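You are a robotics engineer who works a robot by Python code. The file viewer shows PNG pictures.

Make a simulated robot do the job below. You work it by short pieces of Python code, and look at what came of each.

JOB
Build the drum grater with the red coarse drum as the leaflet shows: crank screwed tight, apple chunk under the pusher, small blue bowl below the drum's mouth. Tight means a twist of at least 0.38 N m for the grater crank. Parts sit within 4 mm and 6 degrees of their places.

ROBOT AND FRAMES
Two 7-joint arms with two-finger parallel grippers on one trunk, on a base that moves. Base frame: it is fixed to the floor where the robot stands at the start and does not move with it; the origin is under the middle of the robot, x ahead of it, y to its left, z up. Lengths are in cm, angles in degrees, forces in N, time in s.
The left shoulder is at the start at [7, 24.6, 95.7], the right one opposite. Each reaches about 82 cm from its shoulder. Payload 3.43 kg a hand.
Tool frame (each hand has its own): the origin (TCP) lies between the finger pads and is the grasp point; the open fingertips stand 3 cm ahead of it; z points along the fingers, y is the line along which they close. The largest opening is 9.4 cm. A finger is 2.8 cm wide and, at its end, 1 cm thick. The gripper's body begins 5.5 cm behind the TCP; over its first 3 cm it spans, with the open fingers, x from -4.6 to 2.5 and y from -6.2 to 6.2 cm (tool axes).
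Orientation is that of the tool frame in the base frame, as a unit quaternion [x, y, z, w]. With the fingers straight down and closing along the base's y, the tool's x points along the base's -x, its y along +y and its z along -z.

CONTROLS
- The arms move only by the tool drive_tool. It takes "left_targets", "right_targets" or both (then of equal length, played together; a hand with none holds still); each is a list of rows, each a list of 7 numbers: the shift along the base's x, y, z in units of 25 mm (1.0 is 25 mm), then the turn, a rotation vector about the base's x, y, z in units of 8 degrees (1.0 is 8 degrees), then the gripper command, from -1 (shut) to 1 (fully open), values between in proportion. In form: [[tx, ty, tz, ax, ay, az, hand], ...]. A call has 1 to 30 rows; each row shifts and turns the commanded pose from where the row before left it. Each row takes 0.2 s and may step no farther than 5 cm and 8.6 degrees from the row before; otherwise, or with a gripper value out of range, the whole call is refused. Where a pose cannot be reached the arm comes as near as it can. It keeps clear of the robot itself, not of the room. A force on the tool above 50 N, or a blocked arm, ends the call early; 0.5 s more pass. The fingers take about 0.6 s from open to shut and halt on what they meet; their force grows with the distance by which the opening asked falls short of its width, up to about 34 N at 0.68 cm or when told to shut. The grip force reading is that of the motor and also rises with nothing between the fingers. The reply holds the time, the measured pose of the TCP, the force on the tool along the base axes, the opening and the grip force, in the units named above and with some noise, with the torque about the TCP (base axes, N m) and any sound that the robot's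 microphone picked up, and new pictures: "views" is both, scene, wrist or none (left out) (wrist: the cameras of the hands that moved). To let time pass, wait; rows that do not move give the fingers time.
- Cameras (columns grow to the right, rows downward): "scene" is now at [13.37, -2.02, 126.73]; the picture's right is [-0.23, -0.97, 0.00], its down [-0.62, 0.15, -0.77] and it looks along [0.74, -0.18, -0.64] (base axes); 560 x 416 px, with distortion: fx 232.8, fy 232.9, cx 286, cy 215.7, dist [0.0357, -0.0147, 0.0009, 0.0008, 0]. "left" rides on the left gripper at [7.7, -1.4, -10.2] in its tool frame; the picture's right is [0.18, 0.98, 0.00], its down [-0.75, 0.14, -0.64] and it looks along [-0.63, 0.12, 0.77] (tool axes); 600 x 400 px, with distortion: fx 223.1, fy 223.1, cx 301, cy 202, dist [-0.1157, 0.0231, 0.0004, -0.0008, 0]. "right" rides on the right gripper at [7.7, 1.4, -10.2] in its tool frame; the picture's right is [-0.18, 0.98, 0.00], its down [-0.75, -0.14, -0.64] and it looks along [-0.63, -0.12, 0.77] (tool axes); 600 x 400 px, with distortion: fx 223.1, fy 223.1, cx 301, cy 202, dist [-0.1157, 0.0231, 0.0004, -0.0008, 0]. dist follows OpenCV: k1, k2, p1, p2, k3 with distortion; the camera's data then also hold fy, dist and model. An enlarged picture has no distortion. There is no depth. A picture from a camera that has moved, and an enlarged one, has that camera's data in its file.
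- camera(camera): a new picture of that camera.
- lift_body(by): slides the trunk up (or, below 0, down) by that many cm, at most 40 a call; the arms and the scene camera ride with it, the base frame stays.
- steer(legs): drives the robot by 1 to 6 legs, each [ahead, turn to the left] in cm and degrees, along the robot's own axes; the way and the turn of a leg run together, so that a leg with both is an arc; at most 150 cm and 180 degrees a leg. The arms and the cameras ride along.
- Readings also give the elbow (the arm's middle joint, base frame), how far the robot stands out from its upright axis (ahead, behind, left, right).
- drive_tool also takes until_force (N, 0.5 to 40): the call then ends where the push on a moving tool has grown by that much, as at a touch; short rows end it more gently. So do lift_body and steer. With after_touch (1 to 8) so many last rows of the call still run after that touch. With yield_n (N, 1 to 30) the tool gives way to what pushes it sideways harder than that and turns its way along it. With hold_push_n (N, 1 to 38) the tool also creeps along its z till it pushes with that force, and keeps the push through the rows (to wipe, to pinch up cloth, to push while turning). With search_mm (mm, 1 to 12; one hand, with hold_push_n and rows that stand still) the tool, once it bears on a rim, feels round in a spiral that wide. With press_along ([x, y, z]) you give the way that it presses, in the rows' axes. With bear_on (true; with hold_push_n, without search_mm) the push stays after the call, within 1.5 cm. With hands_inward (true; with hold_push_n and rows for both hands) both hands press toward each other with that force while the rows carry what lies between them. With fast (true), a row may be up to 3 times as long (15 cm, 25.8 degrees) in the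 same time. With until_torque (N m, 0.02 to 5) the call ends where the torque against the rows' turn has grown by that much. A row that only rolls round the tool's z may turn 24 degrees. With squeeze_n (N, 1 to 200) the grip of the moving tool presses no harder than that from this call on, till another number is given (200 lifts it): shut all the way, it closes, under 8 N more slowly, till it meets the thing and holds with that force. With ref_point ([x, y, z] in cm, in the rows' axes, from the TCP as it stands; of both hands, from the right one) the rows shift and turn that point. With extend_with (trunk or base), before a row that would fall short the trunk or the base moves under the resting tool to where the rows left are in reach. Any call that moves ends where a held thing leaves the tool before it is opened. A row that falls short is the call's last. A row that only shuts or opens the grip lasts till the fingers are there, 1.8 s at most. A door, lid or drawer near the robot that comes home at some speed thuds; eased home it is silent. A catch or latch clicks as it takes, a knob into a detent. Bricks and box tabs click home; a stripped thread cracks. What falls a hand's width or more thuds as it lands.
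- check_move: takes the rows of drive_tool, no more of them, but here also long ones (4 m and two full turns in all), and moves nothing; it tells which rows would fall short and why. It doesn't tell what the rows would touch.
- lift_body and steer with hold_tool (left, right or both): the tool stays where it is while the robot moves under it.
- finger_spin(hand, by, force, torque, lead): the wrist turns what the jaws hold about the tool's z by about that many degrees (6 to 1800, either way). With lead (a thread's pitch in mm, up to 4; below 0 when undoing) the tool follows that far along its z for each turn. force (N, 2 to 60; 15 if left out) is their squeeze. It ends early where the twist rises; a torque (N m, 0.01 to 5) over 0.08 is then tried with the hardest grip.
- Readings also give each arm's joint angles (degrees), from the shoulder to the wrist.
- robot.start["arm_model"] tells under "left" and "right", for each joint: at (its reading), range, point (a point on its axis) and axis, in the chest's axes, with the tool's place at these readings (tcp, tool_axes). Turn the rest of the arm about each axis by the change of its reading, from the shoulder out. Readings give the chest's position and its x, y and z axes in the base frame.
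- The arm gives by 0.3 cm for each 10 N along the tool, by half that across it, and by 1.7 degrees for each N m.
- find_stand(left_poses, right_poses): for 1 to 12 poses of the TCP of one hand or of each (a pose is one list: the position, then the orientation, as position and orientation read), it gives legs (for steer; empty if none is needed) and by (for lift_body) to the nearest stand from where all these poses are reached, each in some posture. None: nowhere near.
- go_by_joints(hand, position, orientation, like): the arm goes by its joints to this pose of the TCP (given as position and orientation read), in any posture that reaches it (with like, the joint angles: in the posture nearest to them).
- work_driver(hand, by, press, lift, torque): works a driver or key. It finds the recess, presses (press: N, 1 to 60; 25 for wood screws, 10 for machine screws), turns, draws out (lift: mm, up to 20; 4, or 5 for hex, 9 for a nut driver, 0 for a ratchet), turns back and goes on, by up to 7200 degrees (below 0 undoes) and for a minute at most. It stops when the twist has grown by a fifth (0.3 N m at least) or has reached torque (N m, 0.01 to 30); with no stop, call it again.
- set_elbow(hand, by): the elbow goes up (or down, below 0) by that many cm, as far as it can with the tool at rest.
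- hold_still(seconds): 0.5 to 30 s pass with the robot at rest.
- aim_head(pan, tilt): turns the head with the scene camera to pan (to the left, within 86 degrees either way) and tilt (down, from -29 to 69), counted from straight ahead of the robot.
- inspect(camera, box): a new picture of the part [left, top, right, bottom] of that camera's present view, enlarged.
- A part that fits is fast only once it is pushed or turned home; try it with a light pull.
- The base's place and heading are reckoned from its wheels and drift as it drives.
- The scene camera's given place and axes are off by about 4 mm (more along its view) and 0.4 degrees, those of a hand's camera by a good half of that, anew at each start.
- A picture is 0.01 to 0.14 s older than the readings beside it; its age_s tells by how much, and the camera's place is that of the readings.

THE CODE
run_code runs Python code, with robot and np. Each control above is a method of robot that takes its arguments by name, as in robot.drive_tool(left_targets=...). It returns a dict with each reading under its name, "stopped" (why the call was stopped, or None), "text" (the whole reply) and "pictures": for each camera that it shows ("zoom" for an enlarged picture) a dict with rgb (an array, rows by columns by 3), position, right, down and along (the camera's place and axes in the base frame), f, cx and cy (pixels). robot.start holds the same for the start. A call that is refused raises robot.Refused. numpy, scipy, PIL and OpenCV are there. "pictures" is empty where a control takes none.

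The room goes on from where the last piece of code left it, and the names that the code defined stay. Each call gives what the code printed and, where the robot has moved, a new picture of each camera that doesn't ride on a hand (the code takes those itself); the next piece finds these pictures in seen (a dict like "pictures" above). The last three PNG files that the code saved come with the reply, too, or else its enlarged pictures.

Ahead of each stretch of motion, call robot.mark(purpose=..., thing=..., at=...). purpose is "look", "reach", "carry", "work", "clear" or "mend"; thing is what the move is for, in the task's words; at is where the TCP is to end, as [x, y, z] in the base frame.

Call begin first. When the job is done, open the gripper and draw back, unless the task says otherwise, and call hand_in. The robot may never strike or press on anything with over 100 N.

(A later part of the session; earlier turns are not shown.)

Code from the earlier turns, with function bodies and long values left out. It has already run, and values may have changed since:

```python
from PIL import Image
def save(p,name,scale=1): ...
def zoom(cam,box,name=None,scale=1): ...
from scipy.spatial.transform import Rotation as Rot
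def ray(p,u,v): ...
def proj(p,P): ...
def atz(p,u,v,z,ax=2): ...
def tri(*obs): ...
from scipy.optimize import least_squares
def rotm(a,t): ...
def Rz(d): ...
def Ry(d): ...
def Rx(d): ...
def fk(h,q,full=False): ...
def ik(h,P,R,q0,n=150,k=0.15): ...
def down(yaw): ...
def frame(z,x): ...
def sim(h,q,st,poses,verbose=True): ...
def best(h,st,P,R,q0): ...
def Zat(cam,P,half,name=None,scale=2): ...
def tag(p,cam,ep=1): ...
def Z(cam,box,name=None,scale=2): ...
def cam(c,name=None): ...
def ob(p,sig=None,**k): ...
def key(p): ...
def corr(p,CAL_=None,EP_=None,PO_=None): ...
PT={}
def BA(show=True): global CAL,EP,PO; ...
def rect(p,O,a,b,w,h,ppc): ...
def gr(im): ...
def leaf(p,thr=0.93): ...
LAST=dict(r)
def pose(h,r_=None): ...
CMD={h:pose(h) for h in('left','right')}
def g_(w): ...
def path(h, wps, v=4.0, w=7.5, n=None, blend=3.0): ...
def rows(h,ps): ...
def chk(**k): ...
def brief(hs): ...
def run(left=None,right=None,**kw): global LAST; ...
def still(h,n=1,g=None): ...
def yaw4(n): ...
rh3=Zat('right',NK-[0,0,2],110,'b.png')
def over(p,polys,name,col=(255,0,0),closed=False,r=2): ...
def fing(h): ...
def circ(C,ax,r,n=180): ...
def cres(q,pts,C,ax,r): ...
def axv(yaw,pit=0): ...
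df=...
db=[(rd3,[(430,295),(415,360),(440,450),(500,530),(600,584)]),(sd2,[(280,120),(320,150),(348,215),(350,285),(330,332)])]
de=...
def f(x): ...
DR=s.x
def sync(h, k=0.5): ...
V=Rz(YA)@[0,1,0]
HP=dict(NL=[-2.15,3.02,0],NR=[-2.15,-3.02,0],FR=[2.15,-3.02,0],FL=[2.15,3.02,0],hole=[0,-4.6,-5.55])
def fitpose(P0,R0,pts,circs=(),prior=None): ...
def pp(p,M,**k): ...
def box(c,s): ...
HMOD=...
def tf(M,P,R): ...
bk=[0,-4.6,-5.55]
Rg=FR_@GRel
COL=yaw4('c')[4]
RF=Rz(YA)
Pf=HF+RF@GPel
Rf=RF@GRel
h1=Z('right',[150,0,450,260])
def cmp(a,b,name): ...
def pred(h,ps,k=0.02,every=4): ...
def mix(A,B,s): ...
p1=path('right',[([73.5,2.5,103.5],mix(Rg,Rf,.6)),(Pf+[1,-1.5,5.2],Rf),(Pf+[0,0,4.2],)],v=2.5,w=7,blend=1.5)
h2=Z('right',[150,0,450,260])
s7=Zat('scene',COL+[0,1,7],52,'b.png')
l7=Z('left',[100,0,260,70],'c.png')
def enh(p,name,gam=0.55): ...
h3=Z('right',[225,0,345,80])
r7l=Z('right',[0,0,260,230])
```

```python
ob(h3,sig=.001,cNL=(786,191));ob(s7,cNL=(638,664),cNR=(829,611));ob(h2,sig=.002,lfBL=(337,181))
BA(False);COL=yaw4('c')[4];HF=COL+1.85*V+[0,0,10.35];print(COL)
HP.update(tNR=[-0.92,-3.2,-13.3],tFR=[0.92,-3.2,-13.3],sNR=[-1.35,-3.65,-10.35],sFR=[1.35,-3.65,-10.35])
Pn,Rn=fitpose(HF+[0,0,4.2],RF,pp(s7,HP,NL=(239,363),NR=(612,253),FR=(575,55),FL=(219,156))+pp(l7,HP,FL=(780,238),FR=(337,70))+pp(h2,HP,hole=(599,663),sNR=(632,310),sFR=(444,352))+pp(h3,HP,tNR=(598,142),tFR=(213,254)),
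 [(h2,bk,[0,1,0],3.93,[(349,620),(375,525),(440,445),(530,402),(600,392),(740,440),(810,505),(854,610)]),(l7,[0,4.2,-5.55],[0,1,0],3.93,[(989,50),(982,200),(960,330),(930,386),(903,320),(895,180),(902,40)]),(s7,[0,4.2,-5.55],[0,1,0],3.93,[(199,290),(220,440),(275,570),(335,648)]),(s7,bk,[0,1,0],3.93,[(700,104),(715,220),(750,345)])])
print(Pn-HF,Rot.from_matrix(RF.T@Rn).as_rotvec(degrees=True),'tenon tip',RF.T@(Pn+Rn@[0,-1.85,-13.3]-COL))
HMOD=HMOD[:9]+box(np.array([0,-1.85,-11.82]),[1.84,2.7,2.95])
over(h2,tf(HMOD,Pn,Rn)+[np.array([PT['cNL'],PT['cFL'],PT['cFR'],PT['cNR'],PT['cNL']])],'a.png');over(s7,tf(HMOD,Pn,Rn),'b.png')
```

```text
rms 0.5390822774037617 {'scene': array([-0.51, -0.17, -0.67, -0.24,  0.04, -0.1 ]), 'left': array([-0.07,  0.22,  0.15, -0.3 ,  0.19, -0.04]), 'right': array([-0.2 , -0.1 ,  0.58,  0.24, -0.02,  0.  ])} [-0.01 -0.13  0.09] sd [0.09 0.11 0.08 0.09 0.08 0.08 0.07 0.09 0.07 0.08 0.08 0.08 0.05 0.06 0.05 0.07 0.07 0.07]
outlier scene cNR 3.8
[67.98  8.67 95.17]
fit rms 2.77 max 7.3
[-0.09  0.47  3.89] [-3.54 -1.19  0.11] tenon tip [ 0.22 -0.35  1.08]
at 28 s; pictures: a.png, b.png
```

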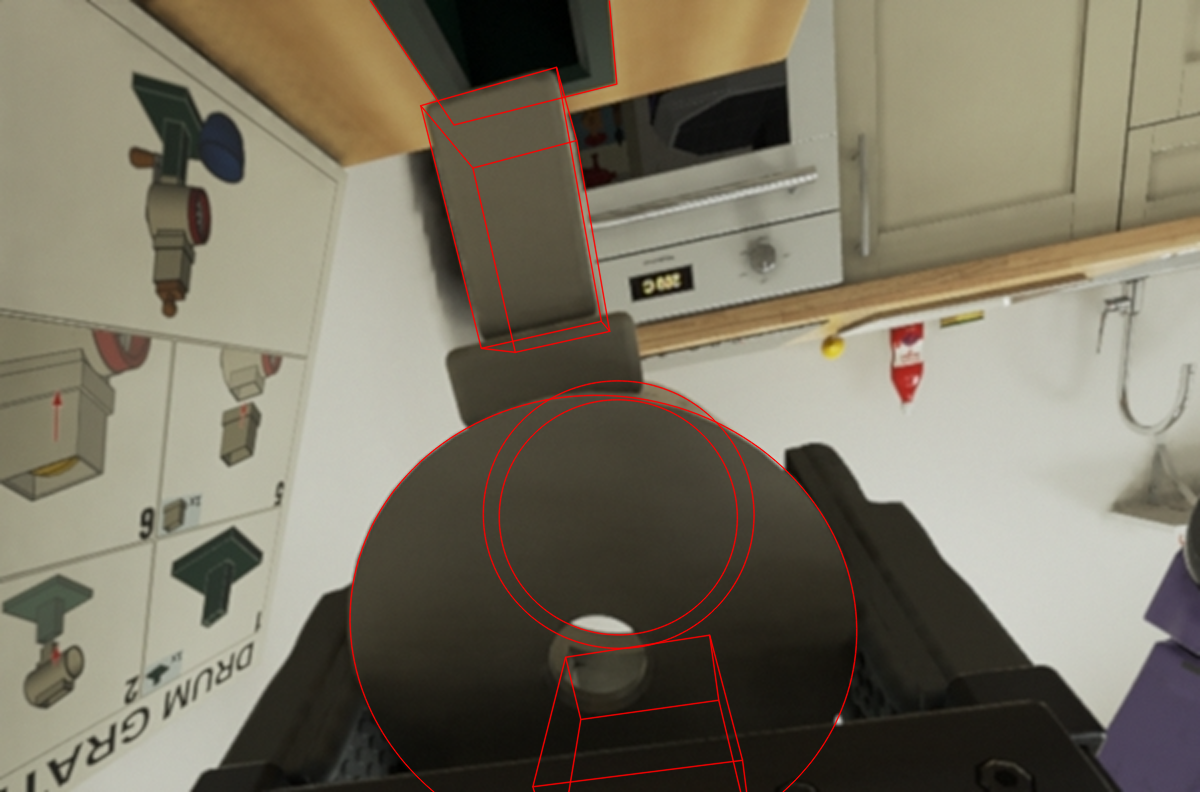

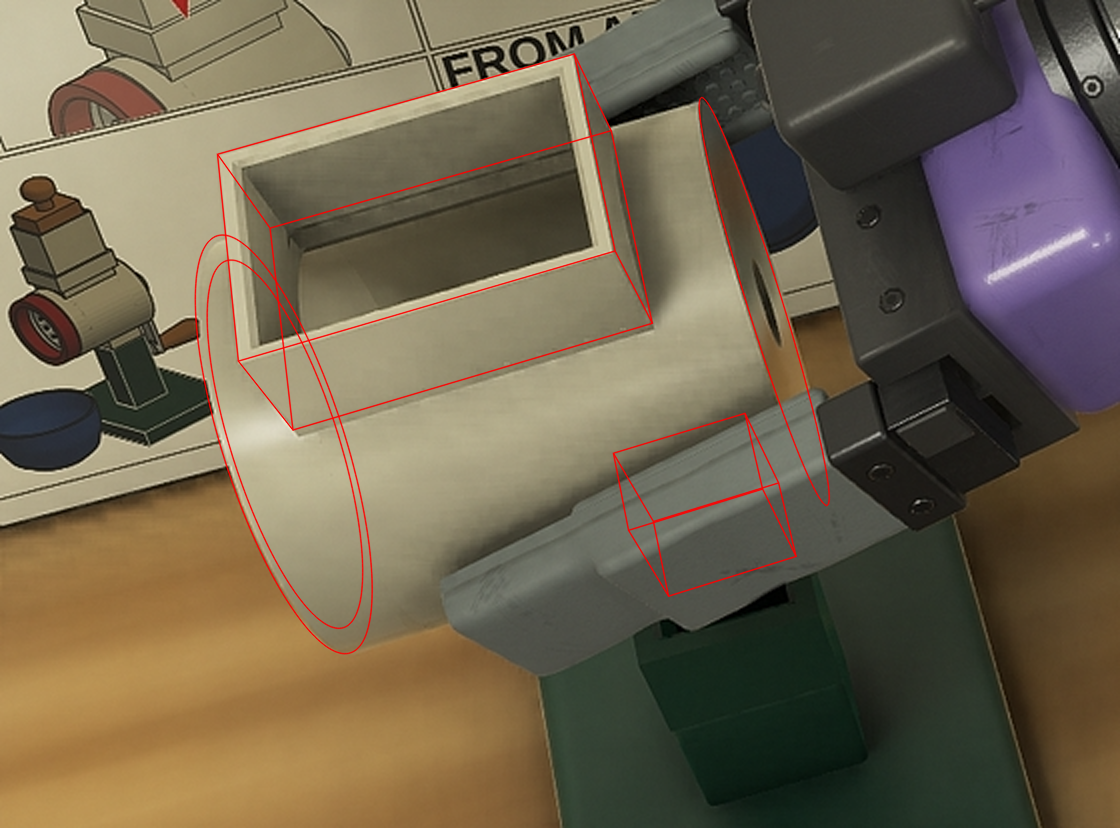

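```python
sync('right',0.6)
Pc,Rc=CMD['right'];dR=RF@Rn.T
Pf=HF+dR@(Pc-Pn);Rf=dR@Rc;print(Pf)
run(right=path('right',[(Pf+[0,0,3.25],Rf)],v=0.5))
h4=Z('right',[150,0,450,260]);enh(h4,'a.png');s8=Zat('scene',COL+[0,1,7],52)
over(s8,tf(HMOD,HF+[0,0,3.25],RF),'b.png');over(h4,tf(HMOD,HF+[0,0,3.25],RF)+[np.array([PT['cNL'],PT['cFL'],PT['cFR'],PT['cNR'],PT['cNL']])],'c.png')
```

```text
[ 68.07   8.97 100.24]
t 28.7 stopped: None ["right joints allow a turn about the tool's z of: [300.0, -160.0]"]
  right [ 68.05   8.96 103.53] err [-0.02 -0.01  0.04] [0.08 0.3  0.1 ] F [0.4, 0.1, -2.9] T [-0.02, -0.02, -0.03] open 8.23 34.0 q [ 52.  59. 123. 130. -60. -39. -25.] el [58.56, -40.36, 103.33]
at 29 s; pictures: scene, a.png, b.png, c.png
```

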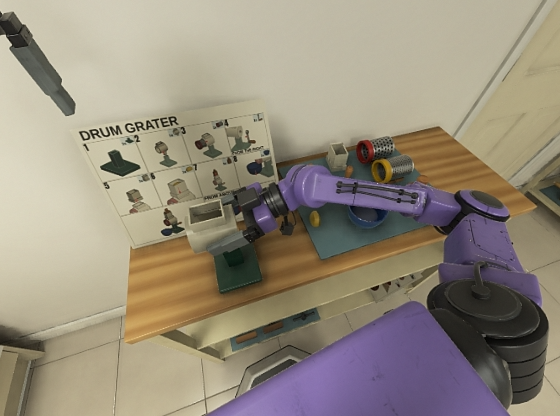

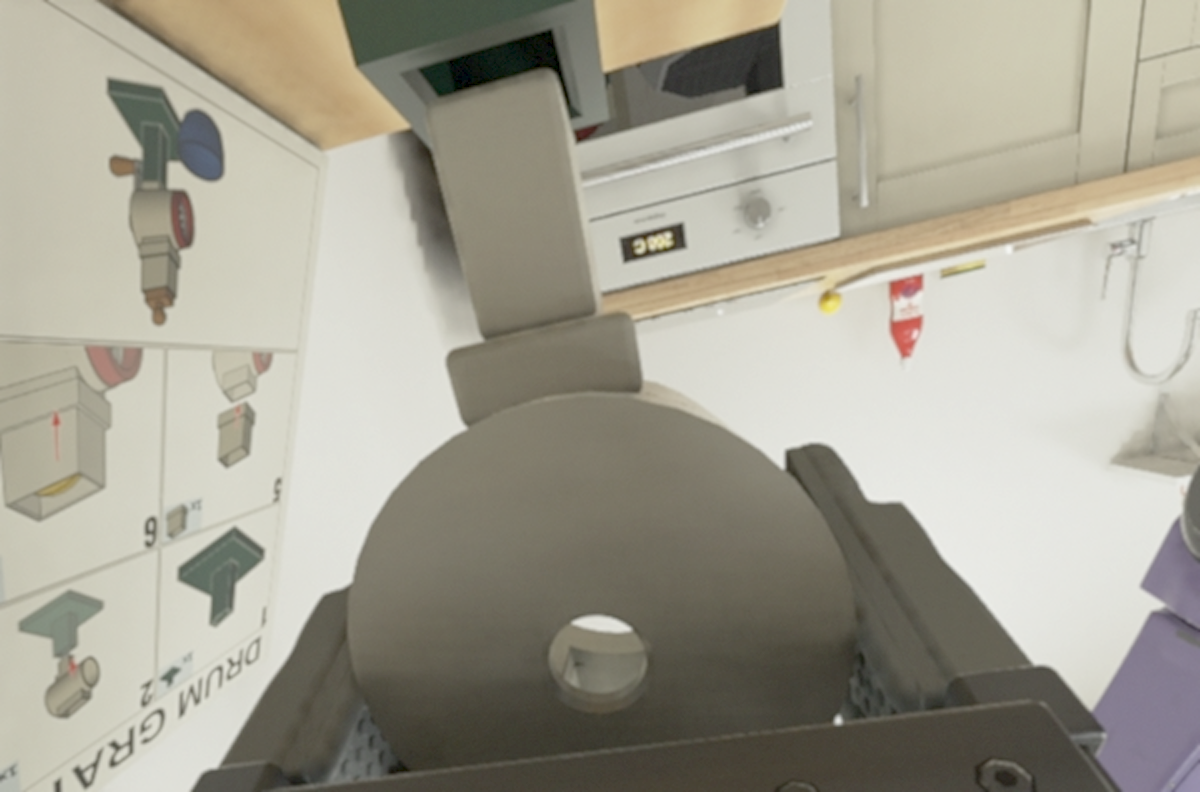

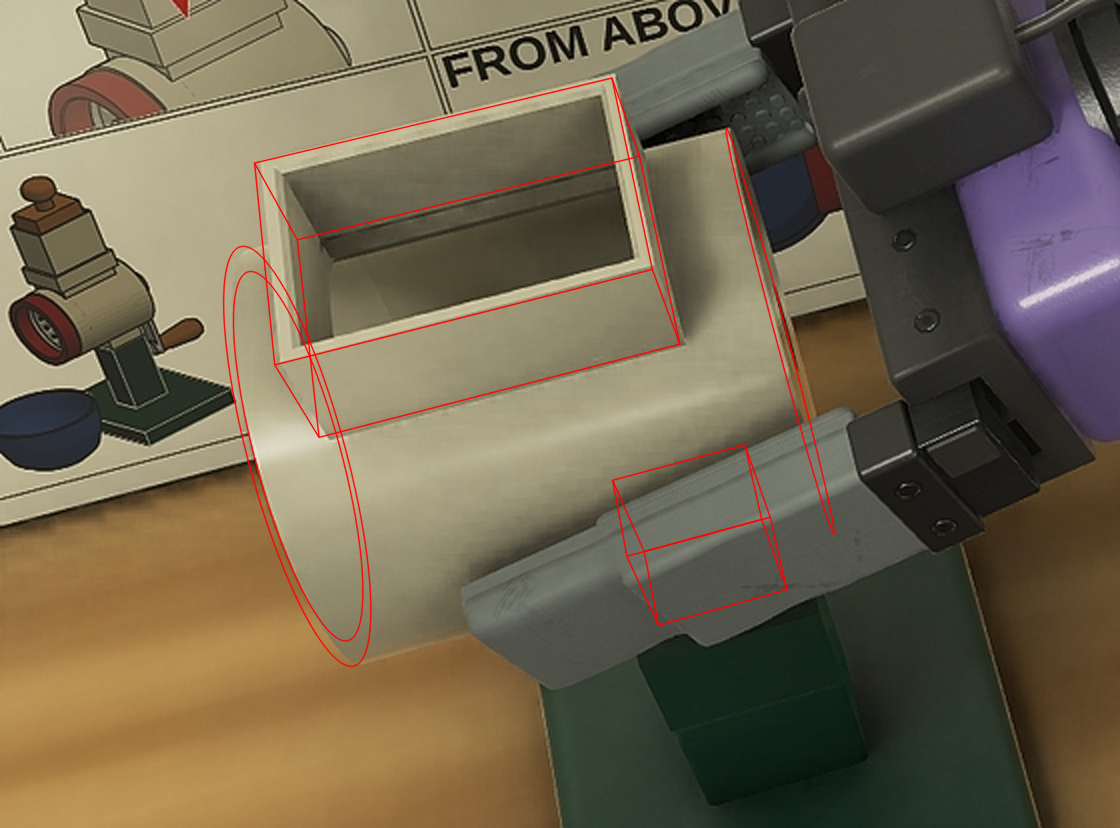

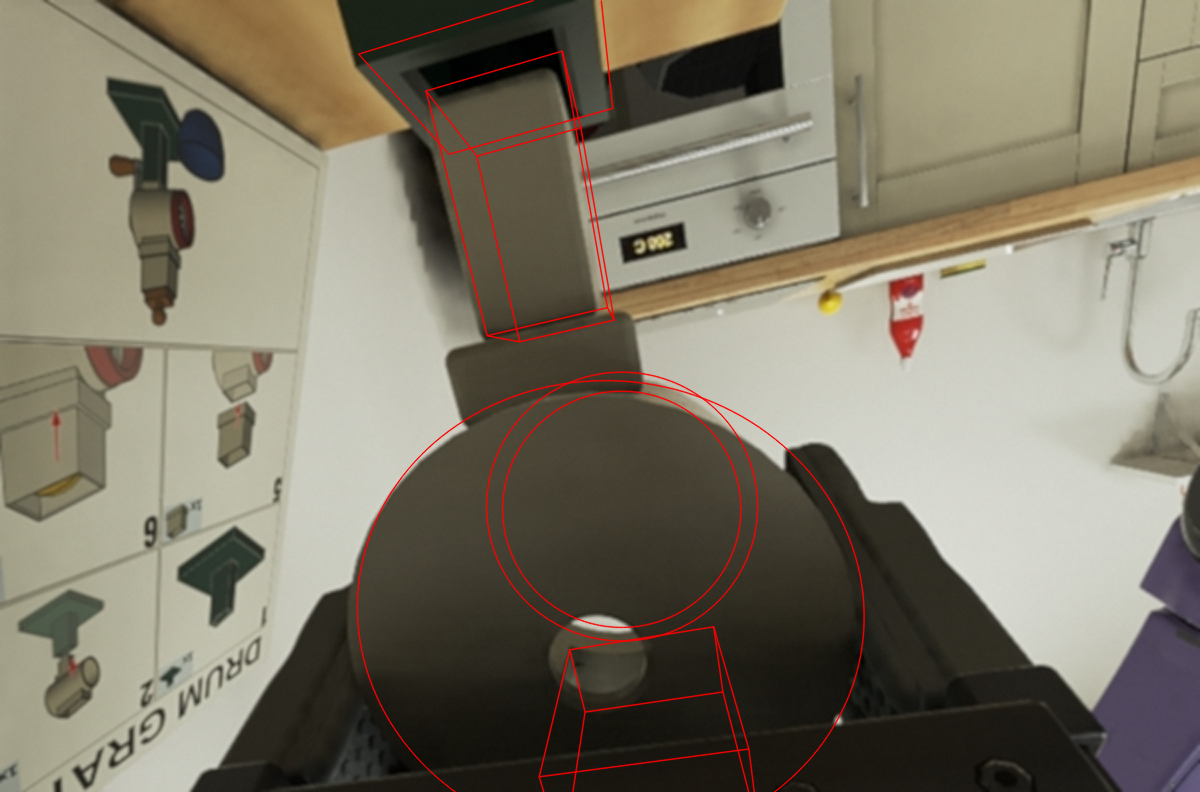

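```python
ob(h4,sig=.002,cFR=(357,67),cNL=(609,120))
r=run(right=path('right',[(Pf+[0,0,-0.35],)],v=0.4),until_force=9)
print(pose('right')[0]-Pf)
h5=Z('right',[150,0,450,260]);enh(h5,'a.png')
```

```text
t 31.7 stopped: stopped in row 11 (right hand): the force on the tool changed by as much as was asked; the commanded pose now lies on the row's line, as far along as the tool got ["right joints allow a turn about the tool's z of: [310.0, -150.0]", "stopped in row 11 (right hand): the force on the tool changed by as much as was asked; the commanded pose now lies on the row's line, as far along as the tool got"]
  right [ 68.1    9.03 100.26] err [0.03 0.06 0.37] [-0.15  0.09  0.25] F [-0.1, -0.5, -1.1] T [-0.03, -0.03, -0.01] open 8.23 34.1 q [ 47.  58. 122. 129. -62. -37. -30.] el [57.83, -40.35, 101.8]
[0.03 0.06 0.02]
at 32 s; pictures: scene, a.png
```

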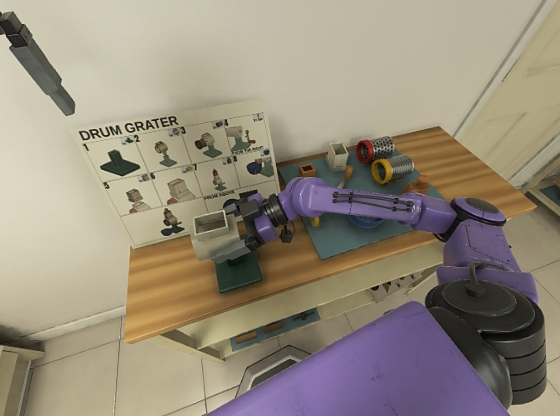

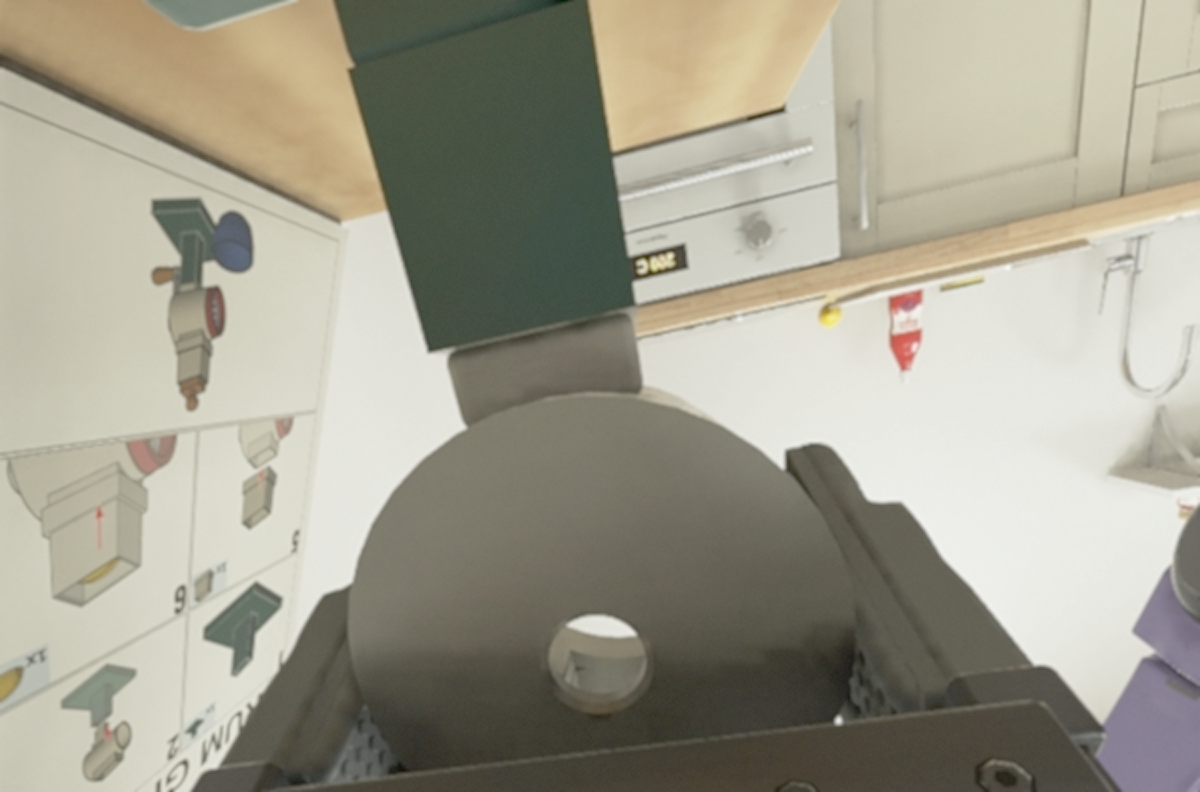

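```python
robot.mark(purpose='work',thing='grater housing',at=[float(x) for x in Pf])
P0=CMD['right'][0]
r=run(right=path('right',[(P0+[0,0,-0.7],)],v=0.15),until_force=22)
P0=CMD['right'][0]
r=run(right=path('right',[([P0[0],P0[1],Pf[2]+0.35],)],v=0.12),until_force=7)
h6=Z('right',[150,0,450,260]);cmp(h5,h6,'a.png')
```

```text
t 33.4 stopped: None ["right joints allow a turn about the tool's z of: [310.0, -150.0]"]
  right [ 68.04   8.75 100.24] err [-0.06 -0.28  0.68] [-0.27 -0.19 -0.03] F [4.5, -0.3, 18.0] T [-0.5, 0.06, 0.04] open 8.23 33.7 q [ 48.  59. 122. 129. -62. -37. -30.] el [57.58, -40.38, 102.09]
t 36.0 stopped: None ["right joints allow a turn about the tool's z of: [310.0, -150.0]"]
  right [ 67.97   8.9  100.42] err [-0.13 -0.13 -0.17] [ 0.25 -0.1   0.01] F [0.7, 0.4, -2.6] T [-0.01, 0.01, 0.01] open 8.23 34.0 q [ 48.  59. 122. 129. -61. -37. -30.] el [57.58, -40.38, 102.09]
at 36 s; pictures: scene, a.png
```

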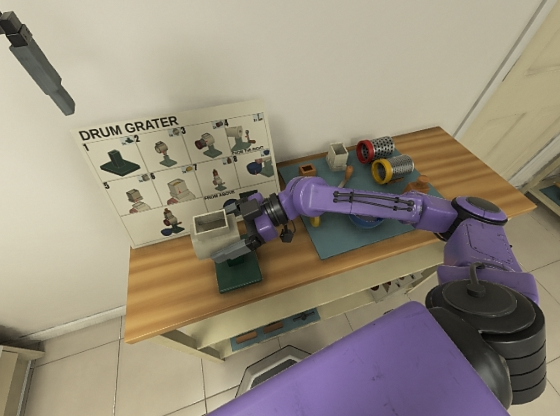

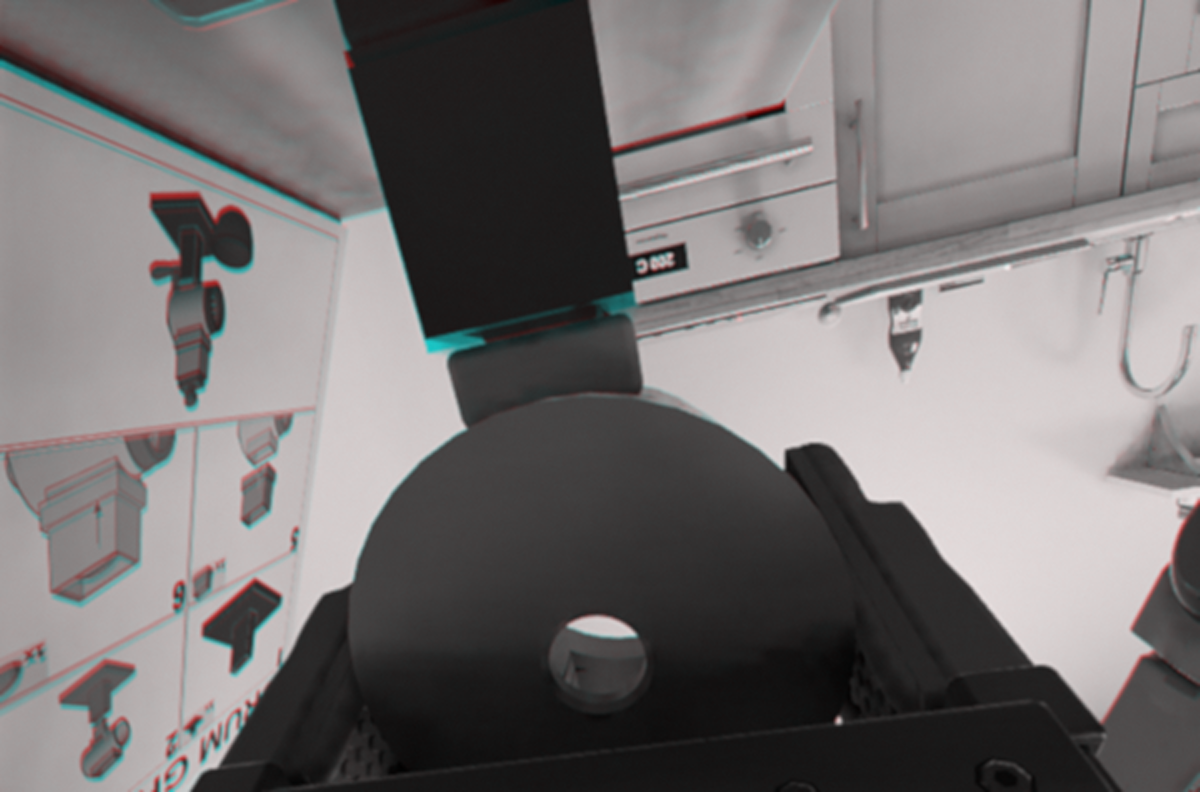

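```python
P0=CMD['right'][0].copy();P0[2]=Pf[2]
run(right=path('right',[(P0+[0,0,3.3],)],v=1.0))
r=run(right=path('right',[(P0+[0,0,0.15],)],v=0.45),until_force=6)
if pose('right')[0][2]-Pf[2]<0.6:
    r=run(right=path('right',[(P0+[0,0,-1.1],)],v=0.2)+[(P0+[0,0,-1.1],CMD['right'][1],-1)]*2,until_force=38)
    h7=Z('right',[150,0,450,260]);cmp(h5,h7,'a.png')
```

```text
t 37.4 stopped: None ["right joints allow a turn about the tool's z of: [300.0, -160.0]"]
  right [ 68.08   8.9  103.55] err [-0.02 -0.13  0.01] [-0. -0.  0.] F [0.3, -0.1, -3.3] T [-0.01, -0.02, 0.01] open 8.23 34.2 q [ 53.  59. 122. 130. -60. -38. -25.] el [58.37, -40.22, 103.64]
t 39.6 stopped: None ["right joints allow a turn about the tool's z of: [310.0, -150.0]"]
  right [ 68.05   9.14 100.3 ] err [-0.05  0.11 -0.09] [ 0.14 -0.35 -0.07] F [3.2, 1.5, -2.1] T [0.03, -0.13, 0.01] open 8.23 33.9 q [ 48.  59. 121. 129. -61. -36. -31.] el [57.91, -40.47, 102.31]
t 42.5 stopped: None ["right joints allow a turn about the tool's z of: [310.0, -150.0]"]
  right [67.96  8.91 99.56] err [-0.14 -0.12  0.42] [ 0.3   0.16 -0.2 ] F [-0.2, 0.5, 11.6] T [-0.09, 0.17, -0.02] open 7.98 32.9 q [ 47.  59. 121. 129. -61. -36. -32.] el [57.6, -40.33, 101.8]
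at 43 s; pictures: scene, a.png
```

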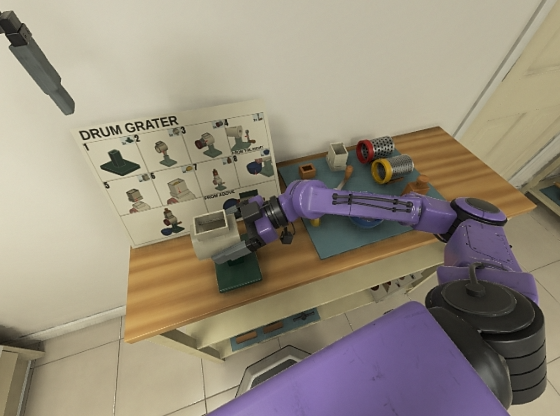

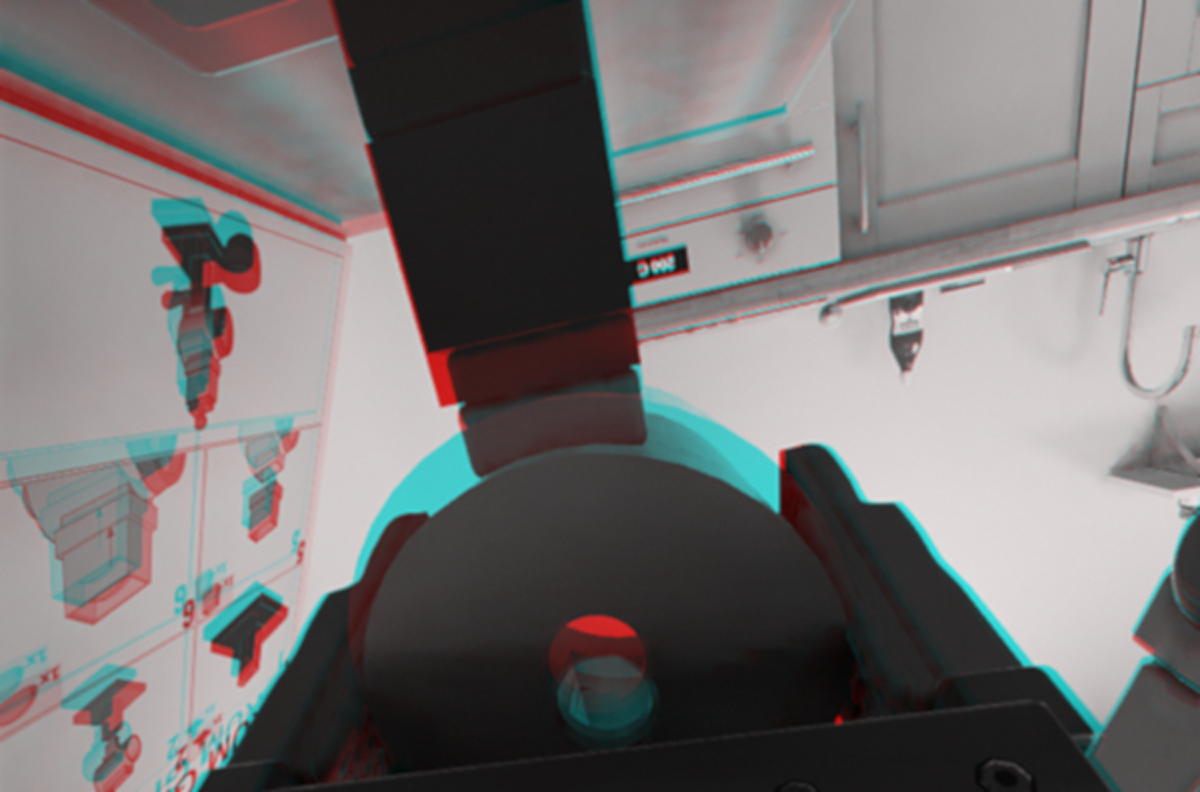

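```python
P0=CMD['right'][0].copy()
r=run(right=path('right',[([P0[0],P0[1],99.85],)],v=0.2),until_force=5)
h8=Z('right',[150,0,450,260]);cmp(h7,h8,'a.png')
```

```text
t 44.3 stopped: None ["right joints allow a turn about the tool's z of: [310.0, -150.0]"]
  right [68.12  8.99 99.76] err [ 0.02 -0.04 -0.09] [ 0.01  0.11 -0.02] F [-0.8, 0.4, -1.9] T [-0.05, -0.02, 0.01] open 7.98 33.1 q [ 48.  59. 120. 129. -61. -36. -31.] el [57.65, -40.79, 102.17]
at 44 s; pictures: scene, a.png
```

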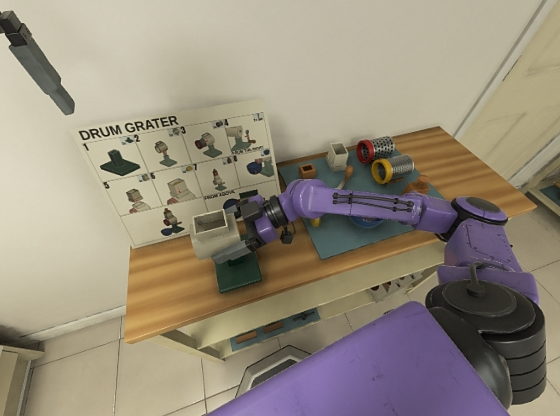

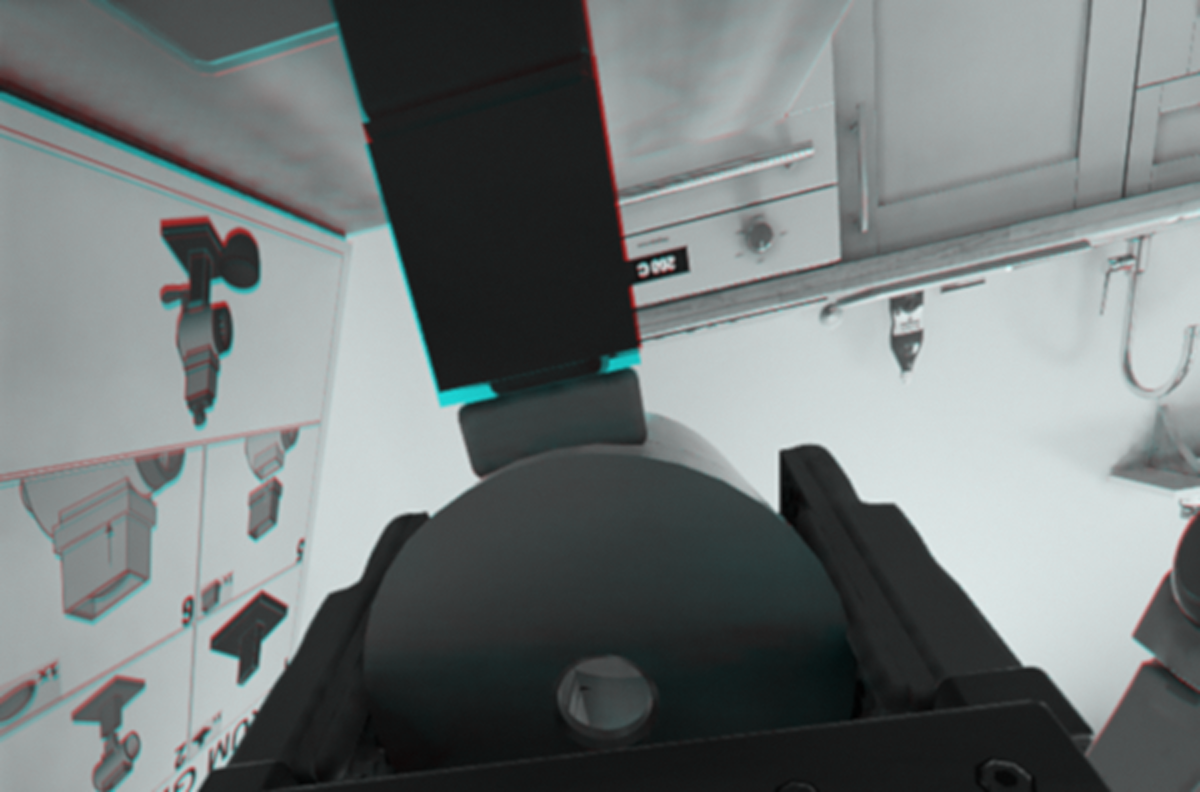

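```python
def fd(x):
    C=x[:3];a=axv(x[7],x[8])
    return np.concatenate([cres(corr(p),t,C,a,x[3]) for p,t in df]+[cres(corr(p),t,C-a*x[4],a,x[3]) for p,t in db]+[cres(corr(p),t,C-a*x[5],a,x[6]) for p,t in de])
DR=least_squares(fd,DR,loss='soft_l1').x;print('drum',DR)
q=corr(rh3);Pt=np.array([93.17,-16.21,107.64]);Rt=down(5.5)
for uv,y in (((1035,560),4.5),((1025,570),4.5),((172,695),-4.5),((977,431),4.9)):
    o,d=ray(q,*uv);o=Rt.T@(o-Pt);d=Rt.T@d;print('rib end',o+d*(y-o[1])/d[1])
P0,R0_=CMD['right'];P0=P0.copy();P0[2]=99.5
run(right=path('right',[(P0,)],v=0.3)+[(P0,R0_,-1)])
robot.mark(purpose='clear',thing='grater housing',at=[float(x) for x in P0-R0_[:,2]*8])
run(right=still('right',1,1))
run(right=path('right',[(P0-R0_[:,2]*8,)],v=2.5))
h9=Z('right',[150,0,450,260]);enh(h9,'a.png');s9=Zat('scene',COL+[0,1,5],52,'b.png');l9=Z('left',[150,0,260,60],'c.png')
```

```text
drum [ 95.39 -37.61  91.11   3.82   1.62   9.61   3.37   5.27  -0.08]
rib end [ 1.47  4.5  -0.23]
rib end [1.2  4.5  0.04]
rib end [ 1.34 -4.5   0.04]
rib end [1.17 4.9  3.38]
t 45.0 stopped: None ["right joints allow a turn about the tool's z of: [310.0, -150.0]"]
  right [68.01  8.97 99.51] err [-0.09 -0.06  0.01] [ 0.23  0.22 -0.15] F [0.1, 0.3, 2.1] T [0.03, 0.07, 0.02] open 7.98 33.5 q [ 47.  59. 120. 129. -61. -36. -32.] el [58.07, -40.14, 101.99]
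t 46.0 stopped: None ["right joints allow a turn about the tool's z of: [310.0, -150.0]"]
  right [68.04  8.96 99.5 ] err [-0.06 -0.07  0.  ] [ 0.23  0.19 -0.38] F [-0.1, 0.1, 0.2] T [-0.02, 0.02, 0.0] open 9.39 0.1 q [ 48.  59. 120. 129. -61. -36. -32.] el [58.07, -40.14, 101.99]
t 47.6 stopped: None ["right joints allow a turn about the tool's z of: [240.0, -130.0]"]
  right [ 68.51   1.31 101.72] err [-0.22 -0.08 -0.07] [ 0.17  0.15 -0.2 ] F [0.5, -0.2, -0.4] T [0.01, 0.0, 0.01] open 9.39 0.0 q [ 47.  76. 125. 133. -33. -40. -52.] el [52.75, -45.48, 107.48]
at 48 s; pictures: scene, a.png, b.png, c.png
```

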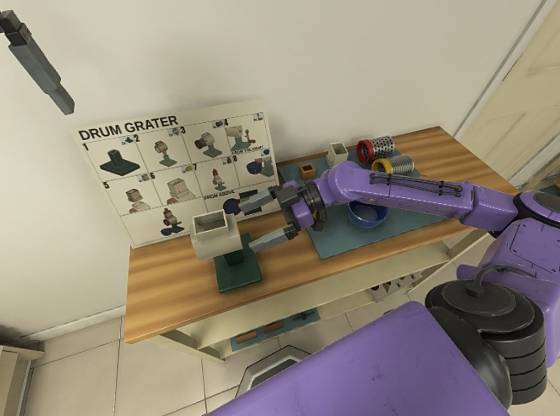

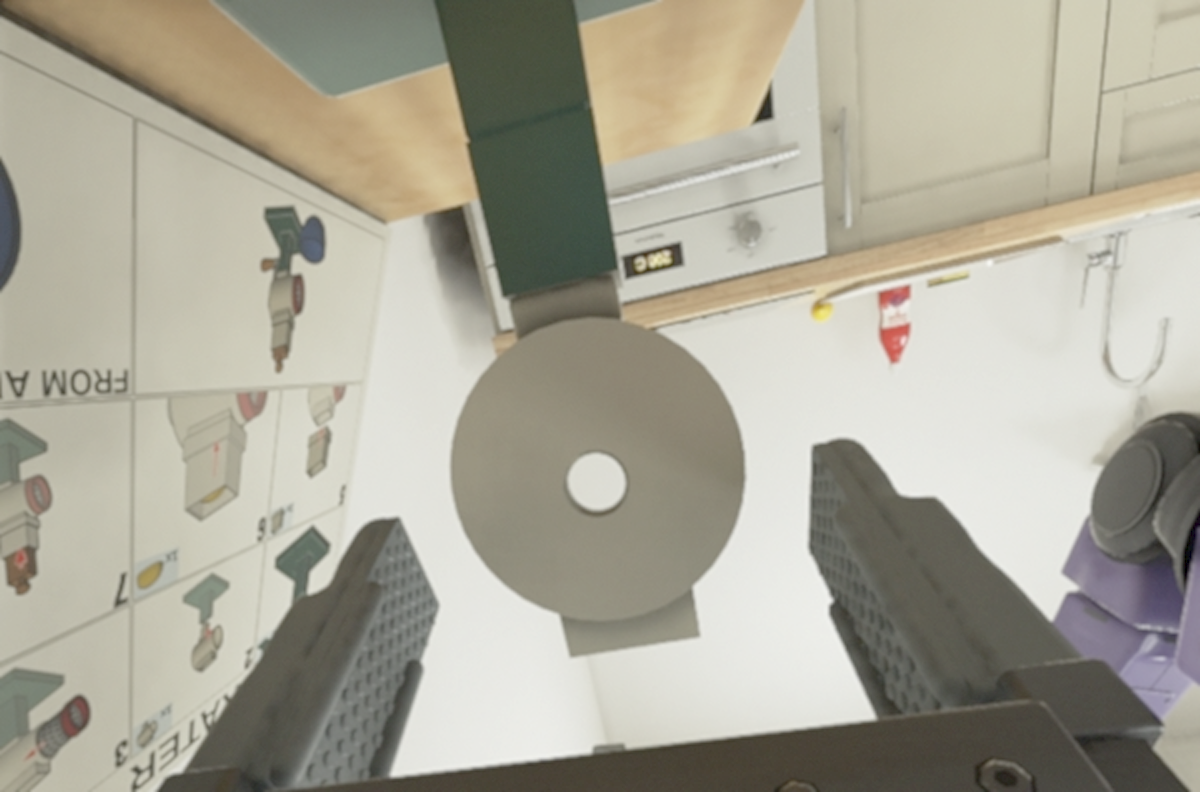

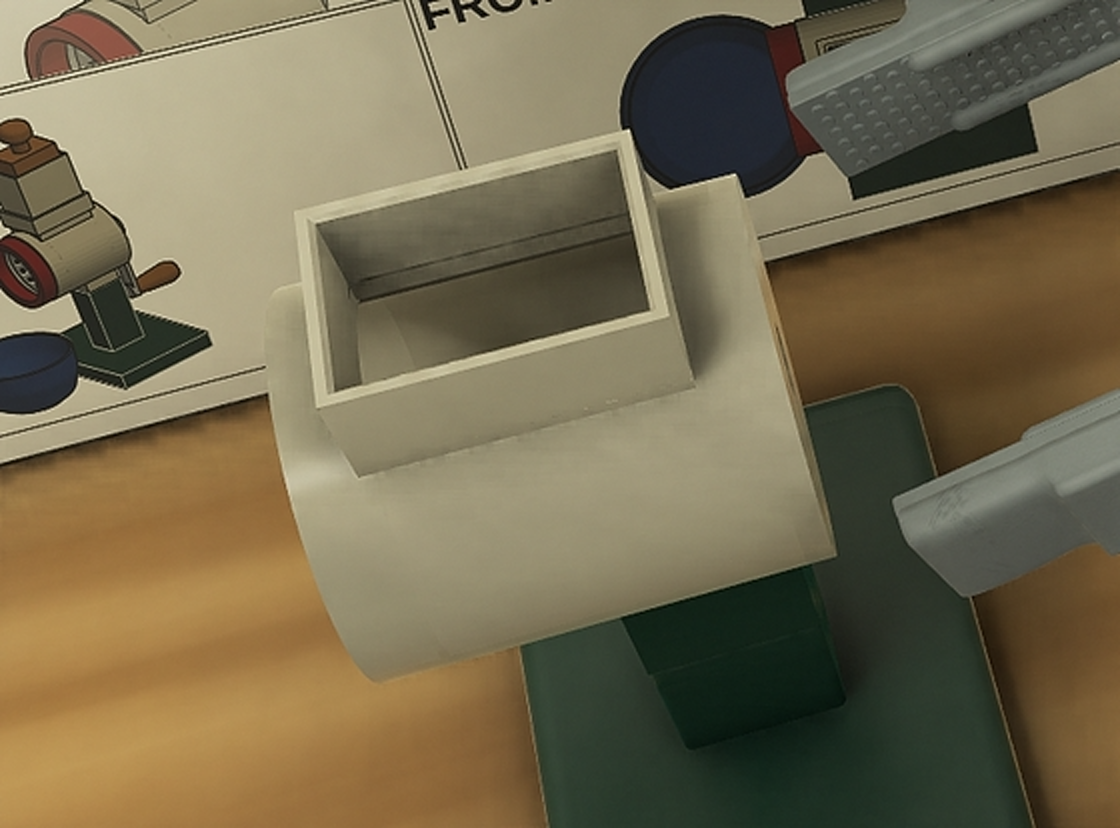

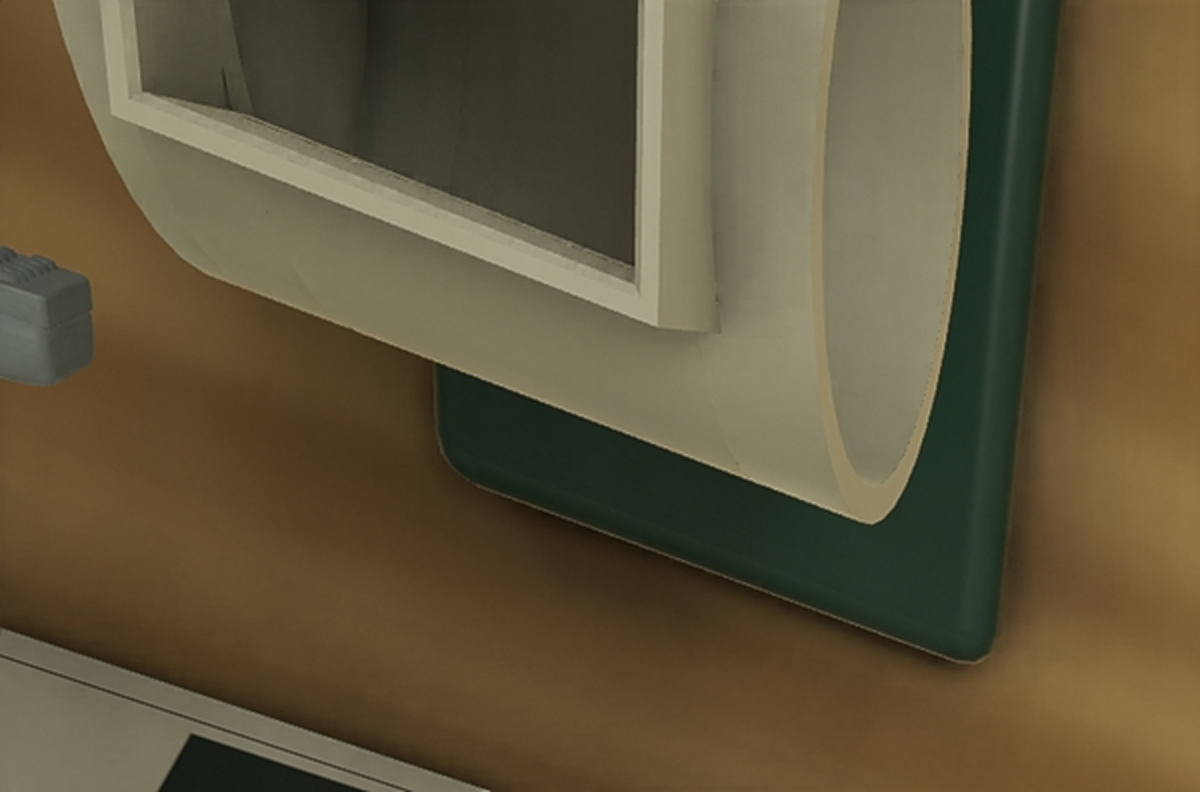

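```python
ob(h9,sig=.002,cFR=(503,297),cNR=(617,269),gFR=(570,657),gNR=(699,636),lfBL=(382,236));ob(s9,gNL=(317,407),gNR=(668,316),gFR=(629,129),gFL=(294,212));ob(l9,gFR=(110,115),gFL=(658,326))
r9l=Z('right',[0,0,260,260]);print(leaf(r9l,.9),leaf(h9,.9));BA(False);COL=yaw4('c')[4]
HF2,RF2=fitpose(HF,RF,pp(s9,HP,NL=(317,407),NR=(668,316),FR=(629,129),FL=(294,212))+pp(l9,HP,FR=(110,115),FL=(658,326))+pp(h9,HP,hole=(597,484),FR=(570,657),NR=(699,636)),
 [(h9,bk,[0,1,0],3.93,[(451,470),(490,366),(597,317),(700,361),(745,470),(702,578),(600,621),(495,578)]),(l9,[0,4.2,-5.55],[0,1,0],3.93,[(971,60),(958,280),(920,460),(875,524),(832,470),(812,250),(820,50)]),(s9,[0,4.2,-5.55],[0,1,0],3.93,[(266,335),(285,480),(335,620),(375,680)])])
print(COL,RF.T@(HF2-COL),Rot.from_matrix(RF.T@RF2).as_rotvec(degrees=True),'mouth',HF2+RF2@[0,4.2,-5.55],'hole',HF2+RF2@bk,'mat',PT['mNL'])
DR=least_squares(fd,DR,loss='soft_l1').x;print('drum',DR)
Pd=DR[:3]-axv(DR[7])*3.5+[0,0,-0.6];Rd=down(90+DR[7])
robot.mark(purpose='reach',thing='red coarse drum',at=[float(x) for x in Pd])
sync('right',0.7)
p1=path('right',[([73,-5,104],mix(CMD['right'][1],Rd,.25)),(Pd+[-3,3,14],Rd,g_(8.2)),(Pd+[0,0,9],)],v=4);print(len(p1));chk(right=p1+[(Pd,Rd,0)]);pred('right',p1)
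```

```text
6 2
rms 0.5526063860780434 {'scene': array([-0.57, -0.27, -0.69, -0.26,  0.04, -0.11]), 'left': array([-0.08,  0.28,  0.11, -0.29,  0.2 , -0.04]), 'right': array([-0.15, -0.04,  0.54,  0.26, -0.02, -0.01])} [ 0.03 -0.12  0.09] sd [0.08 0.1  0.08 0.08 0.08 0.07 0.07 0.09 0.07 0.08 0.08 0.07 0.04 0.06 0.04 0.06 0.06 0.06]
outlier scene cNR 3.8
fit rms 1.21 max 3.0
[68.01  8.7  95.27] [ 0.04  1.85 10.41] [0.37 0.06 0.14] mouth [ 67.59  14.77 100.16] hole [ 68.27   6.   100.1 ] mat [ 63.46 -12.7   86.99]
drum [ 95.4  -37.55  91.2    3.82   1.62   9.61   3.37   5.29  -0.07]
16
every row is in reach
3 [ 69.  80. 118. 122. -32. -71. -30.] 0.0 elbow [ 52.66 -46.08 110.96]
7 [  84.   76.  110.   99.  -29. -108.  -23.] 0.0 elbow [ 54.35 -45.21 112.46]
11 [  96.   66.  101.   71.  -37. -131.  -29.] 0.0 elbow [ 58.5  -42.17 114.43]
15 [  94.   55.   96.   44.  -53. -121.  -54.] 0.0 elbow [ 62.58 -37.94 114.15]
at 48 s; pictures: scene, 145_zoom.png
```

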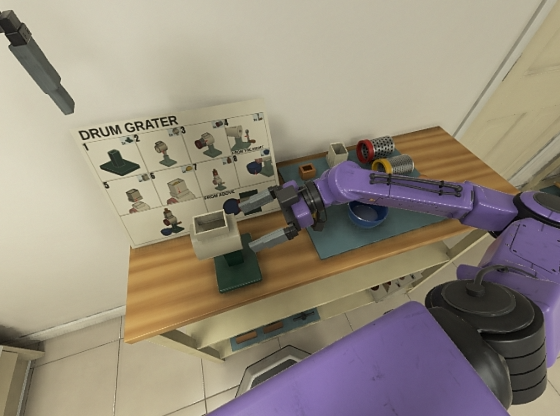

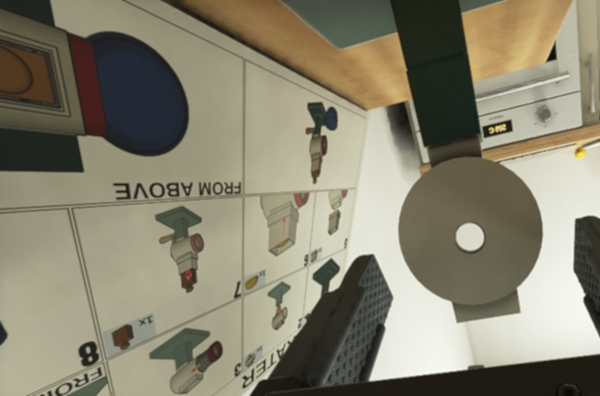

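```python
run(right=p1)
def dmod(D):
    a=axv(D[7],D[8]);C=D[:3];return [circ(C,a,D[3]),circ(C-a*D[4],a,D[3]),circ(C-a*D[5],a,D[6]),np.array([C,C-a*12.5])]
rd4=Z('right',[140,0,460,230]);over(rd4,dmod(DR),'a.png');sd4=Z('scene',[340,90,440,190],'b.png')
```

```text
t 51.3 stopped: None ["right joints allow a turn about the tool's z of: [230.0, -120.0]"]
  right [ 95.94 -41.16  99.55] err [ 0.22 -0.13 -0.05] [ 0.24  0.09 -0.02] F [0.0, -0.2, 0.3] T [0.01, 0.0, -0.02] open 8.19 0.1 q [  85.   53.  116.   43.  -62. -129.  -51.] el [63.14, -37.56, 112.09]
at 51 s; pictures: scene, a.png, b.png
```

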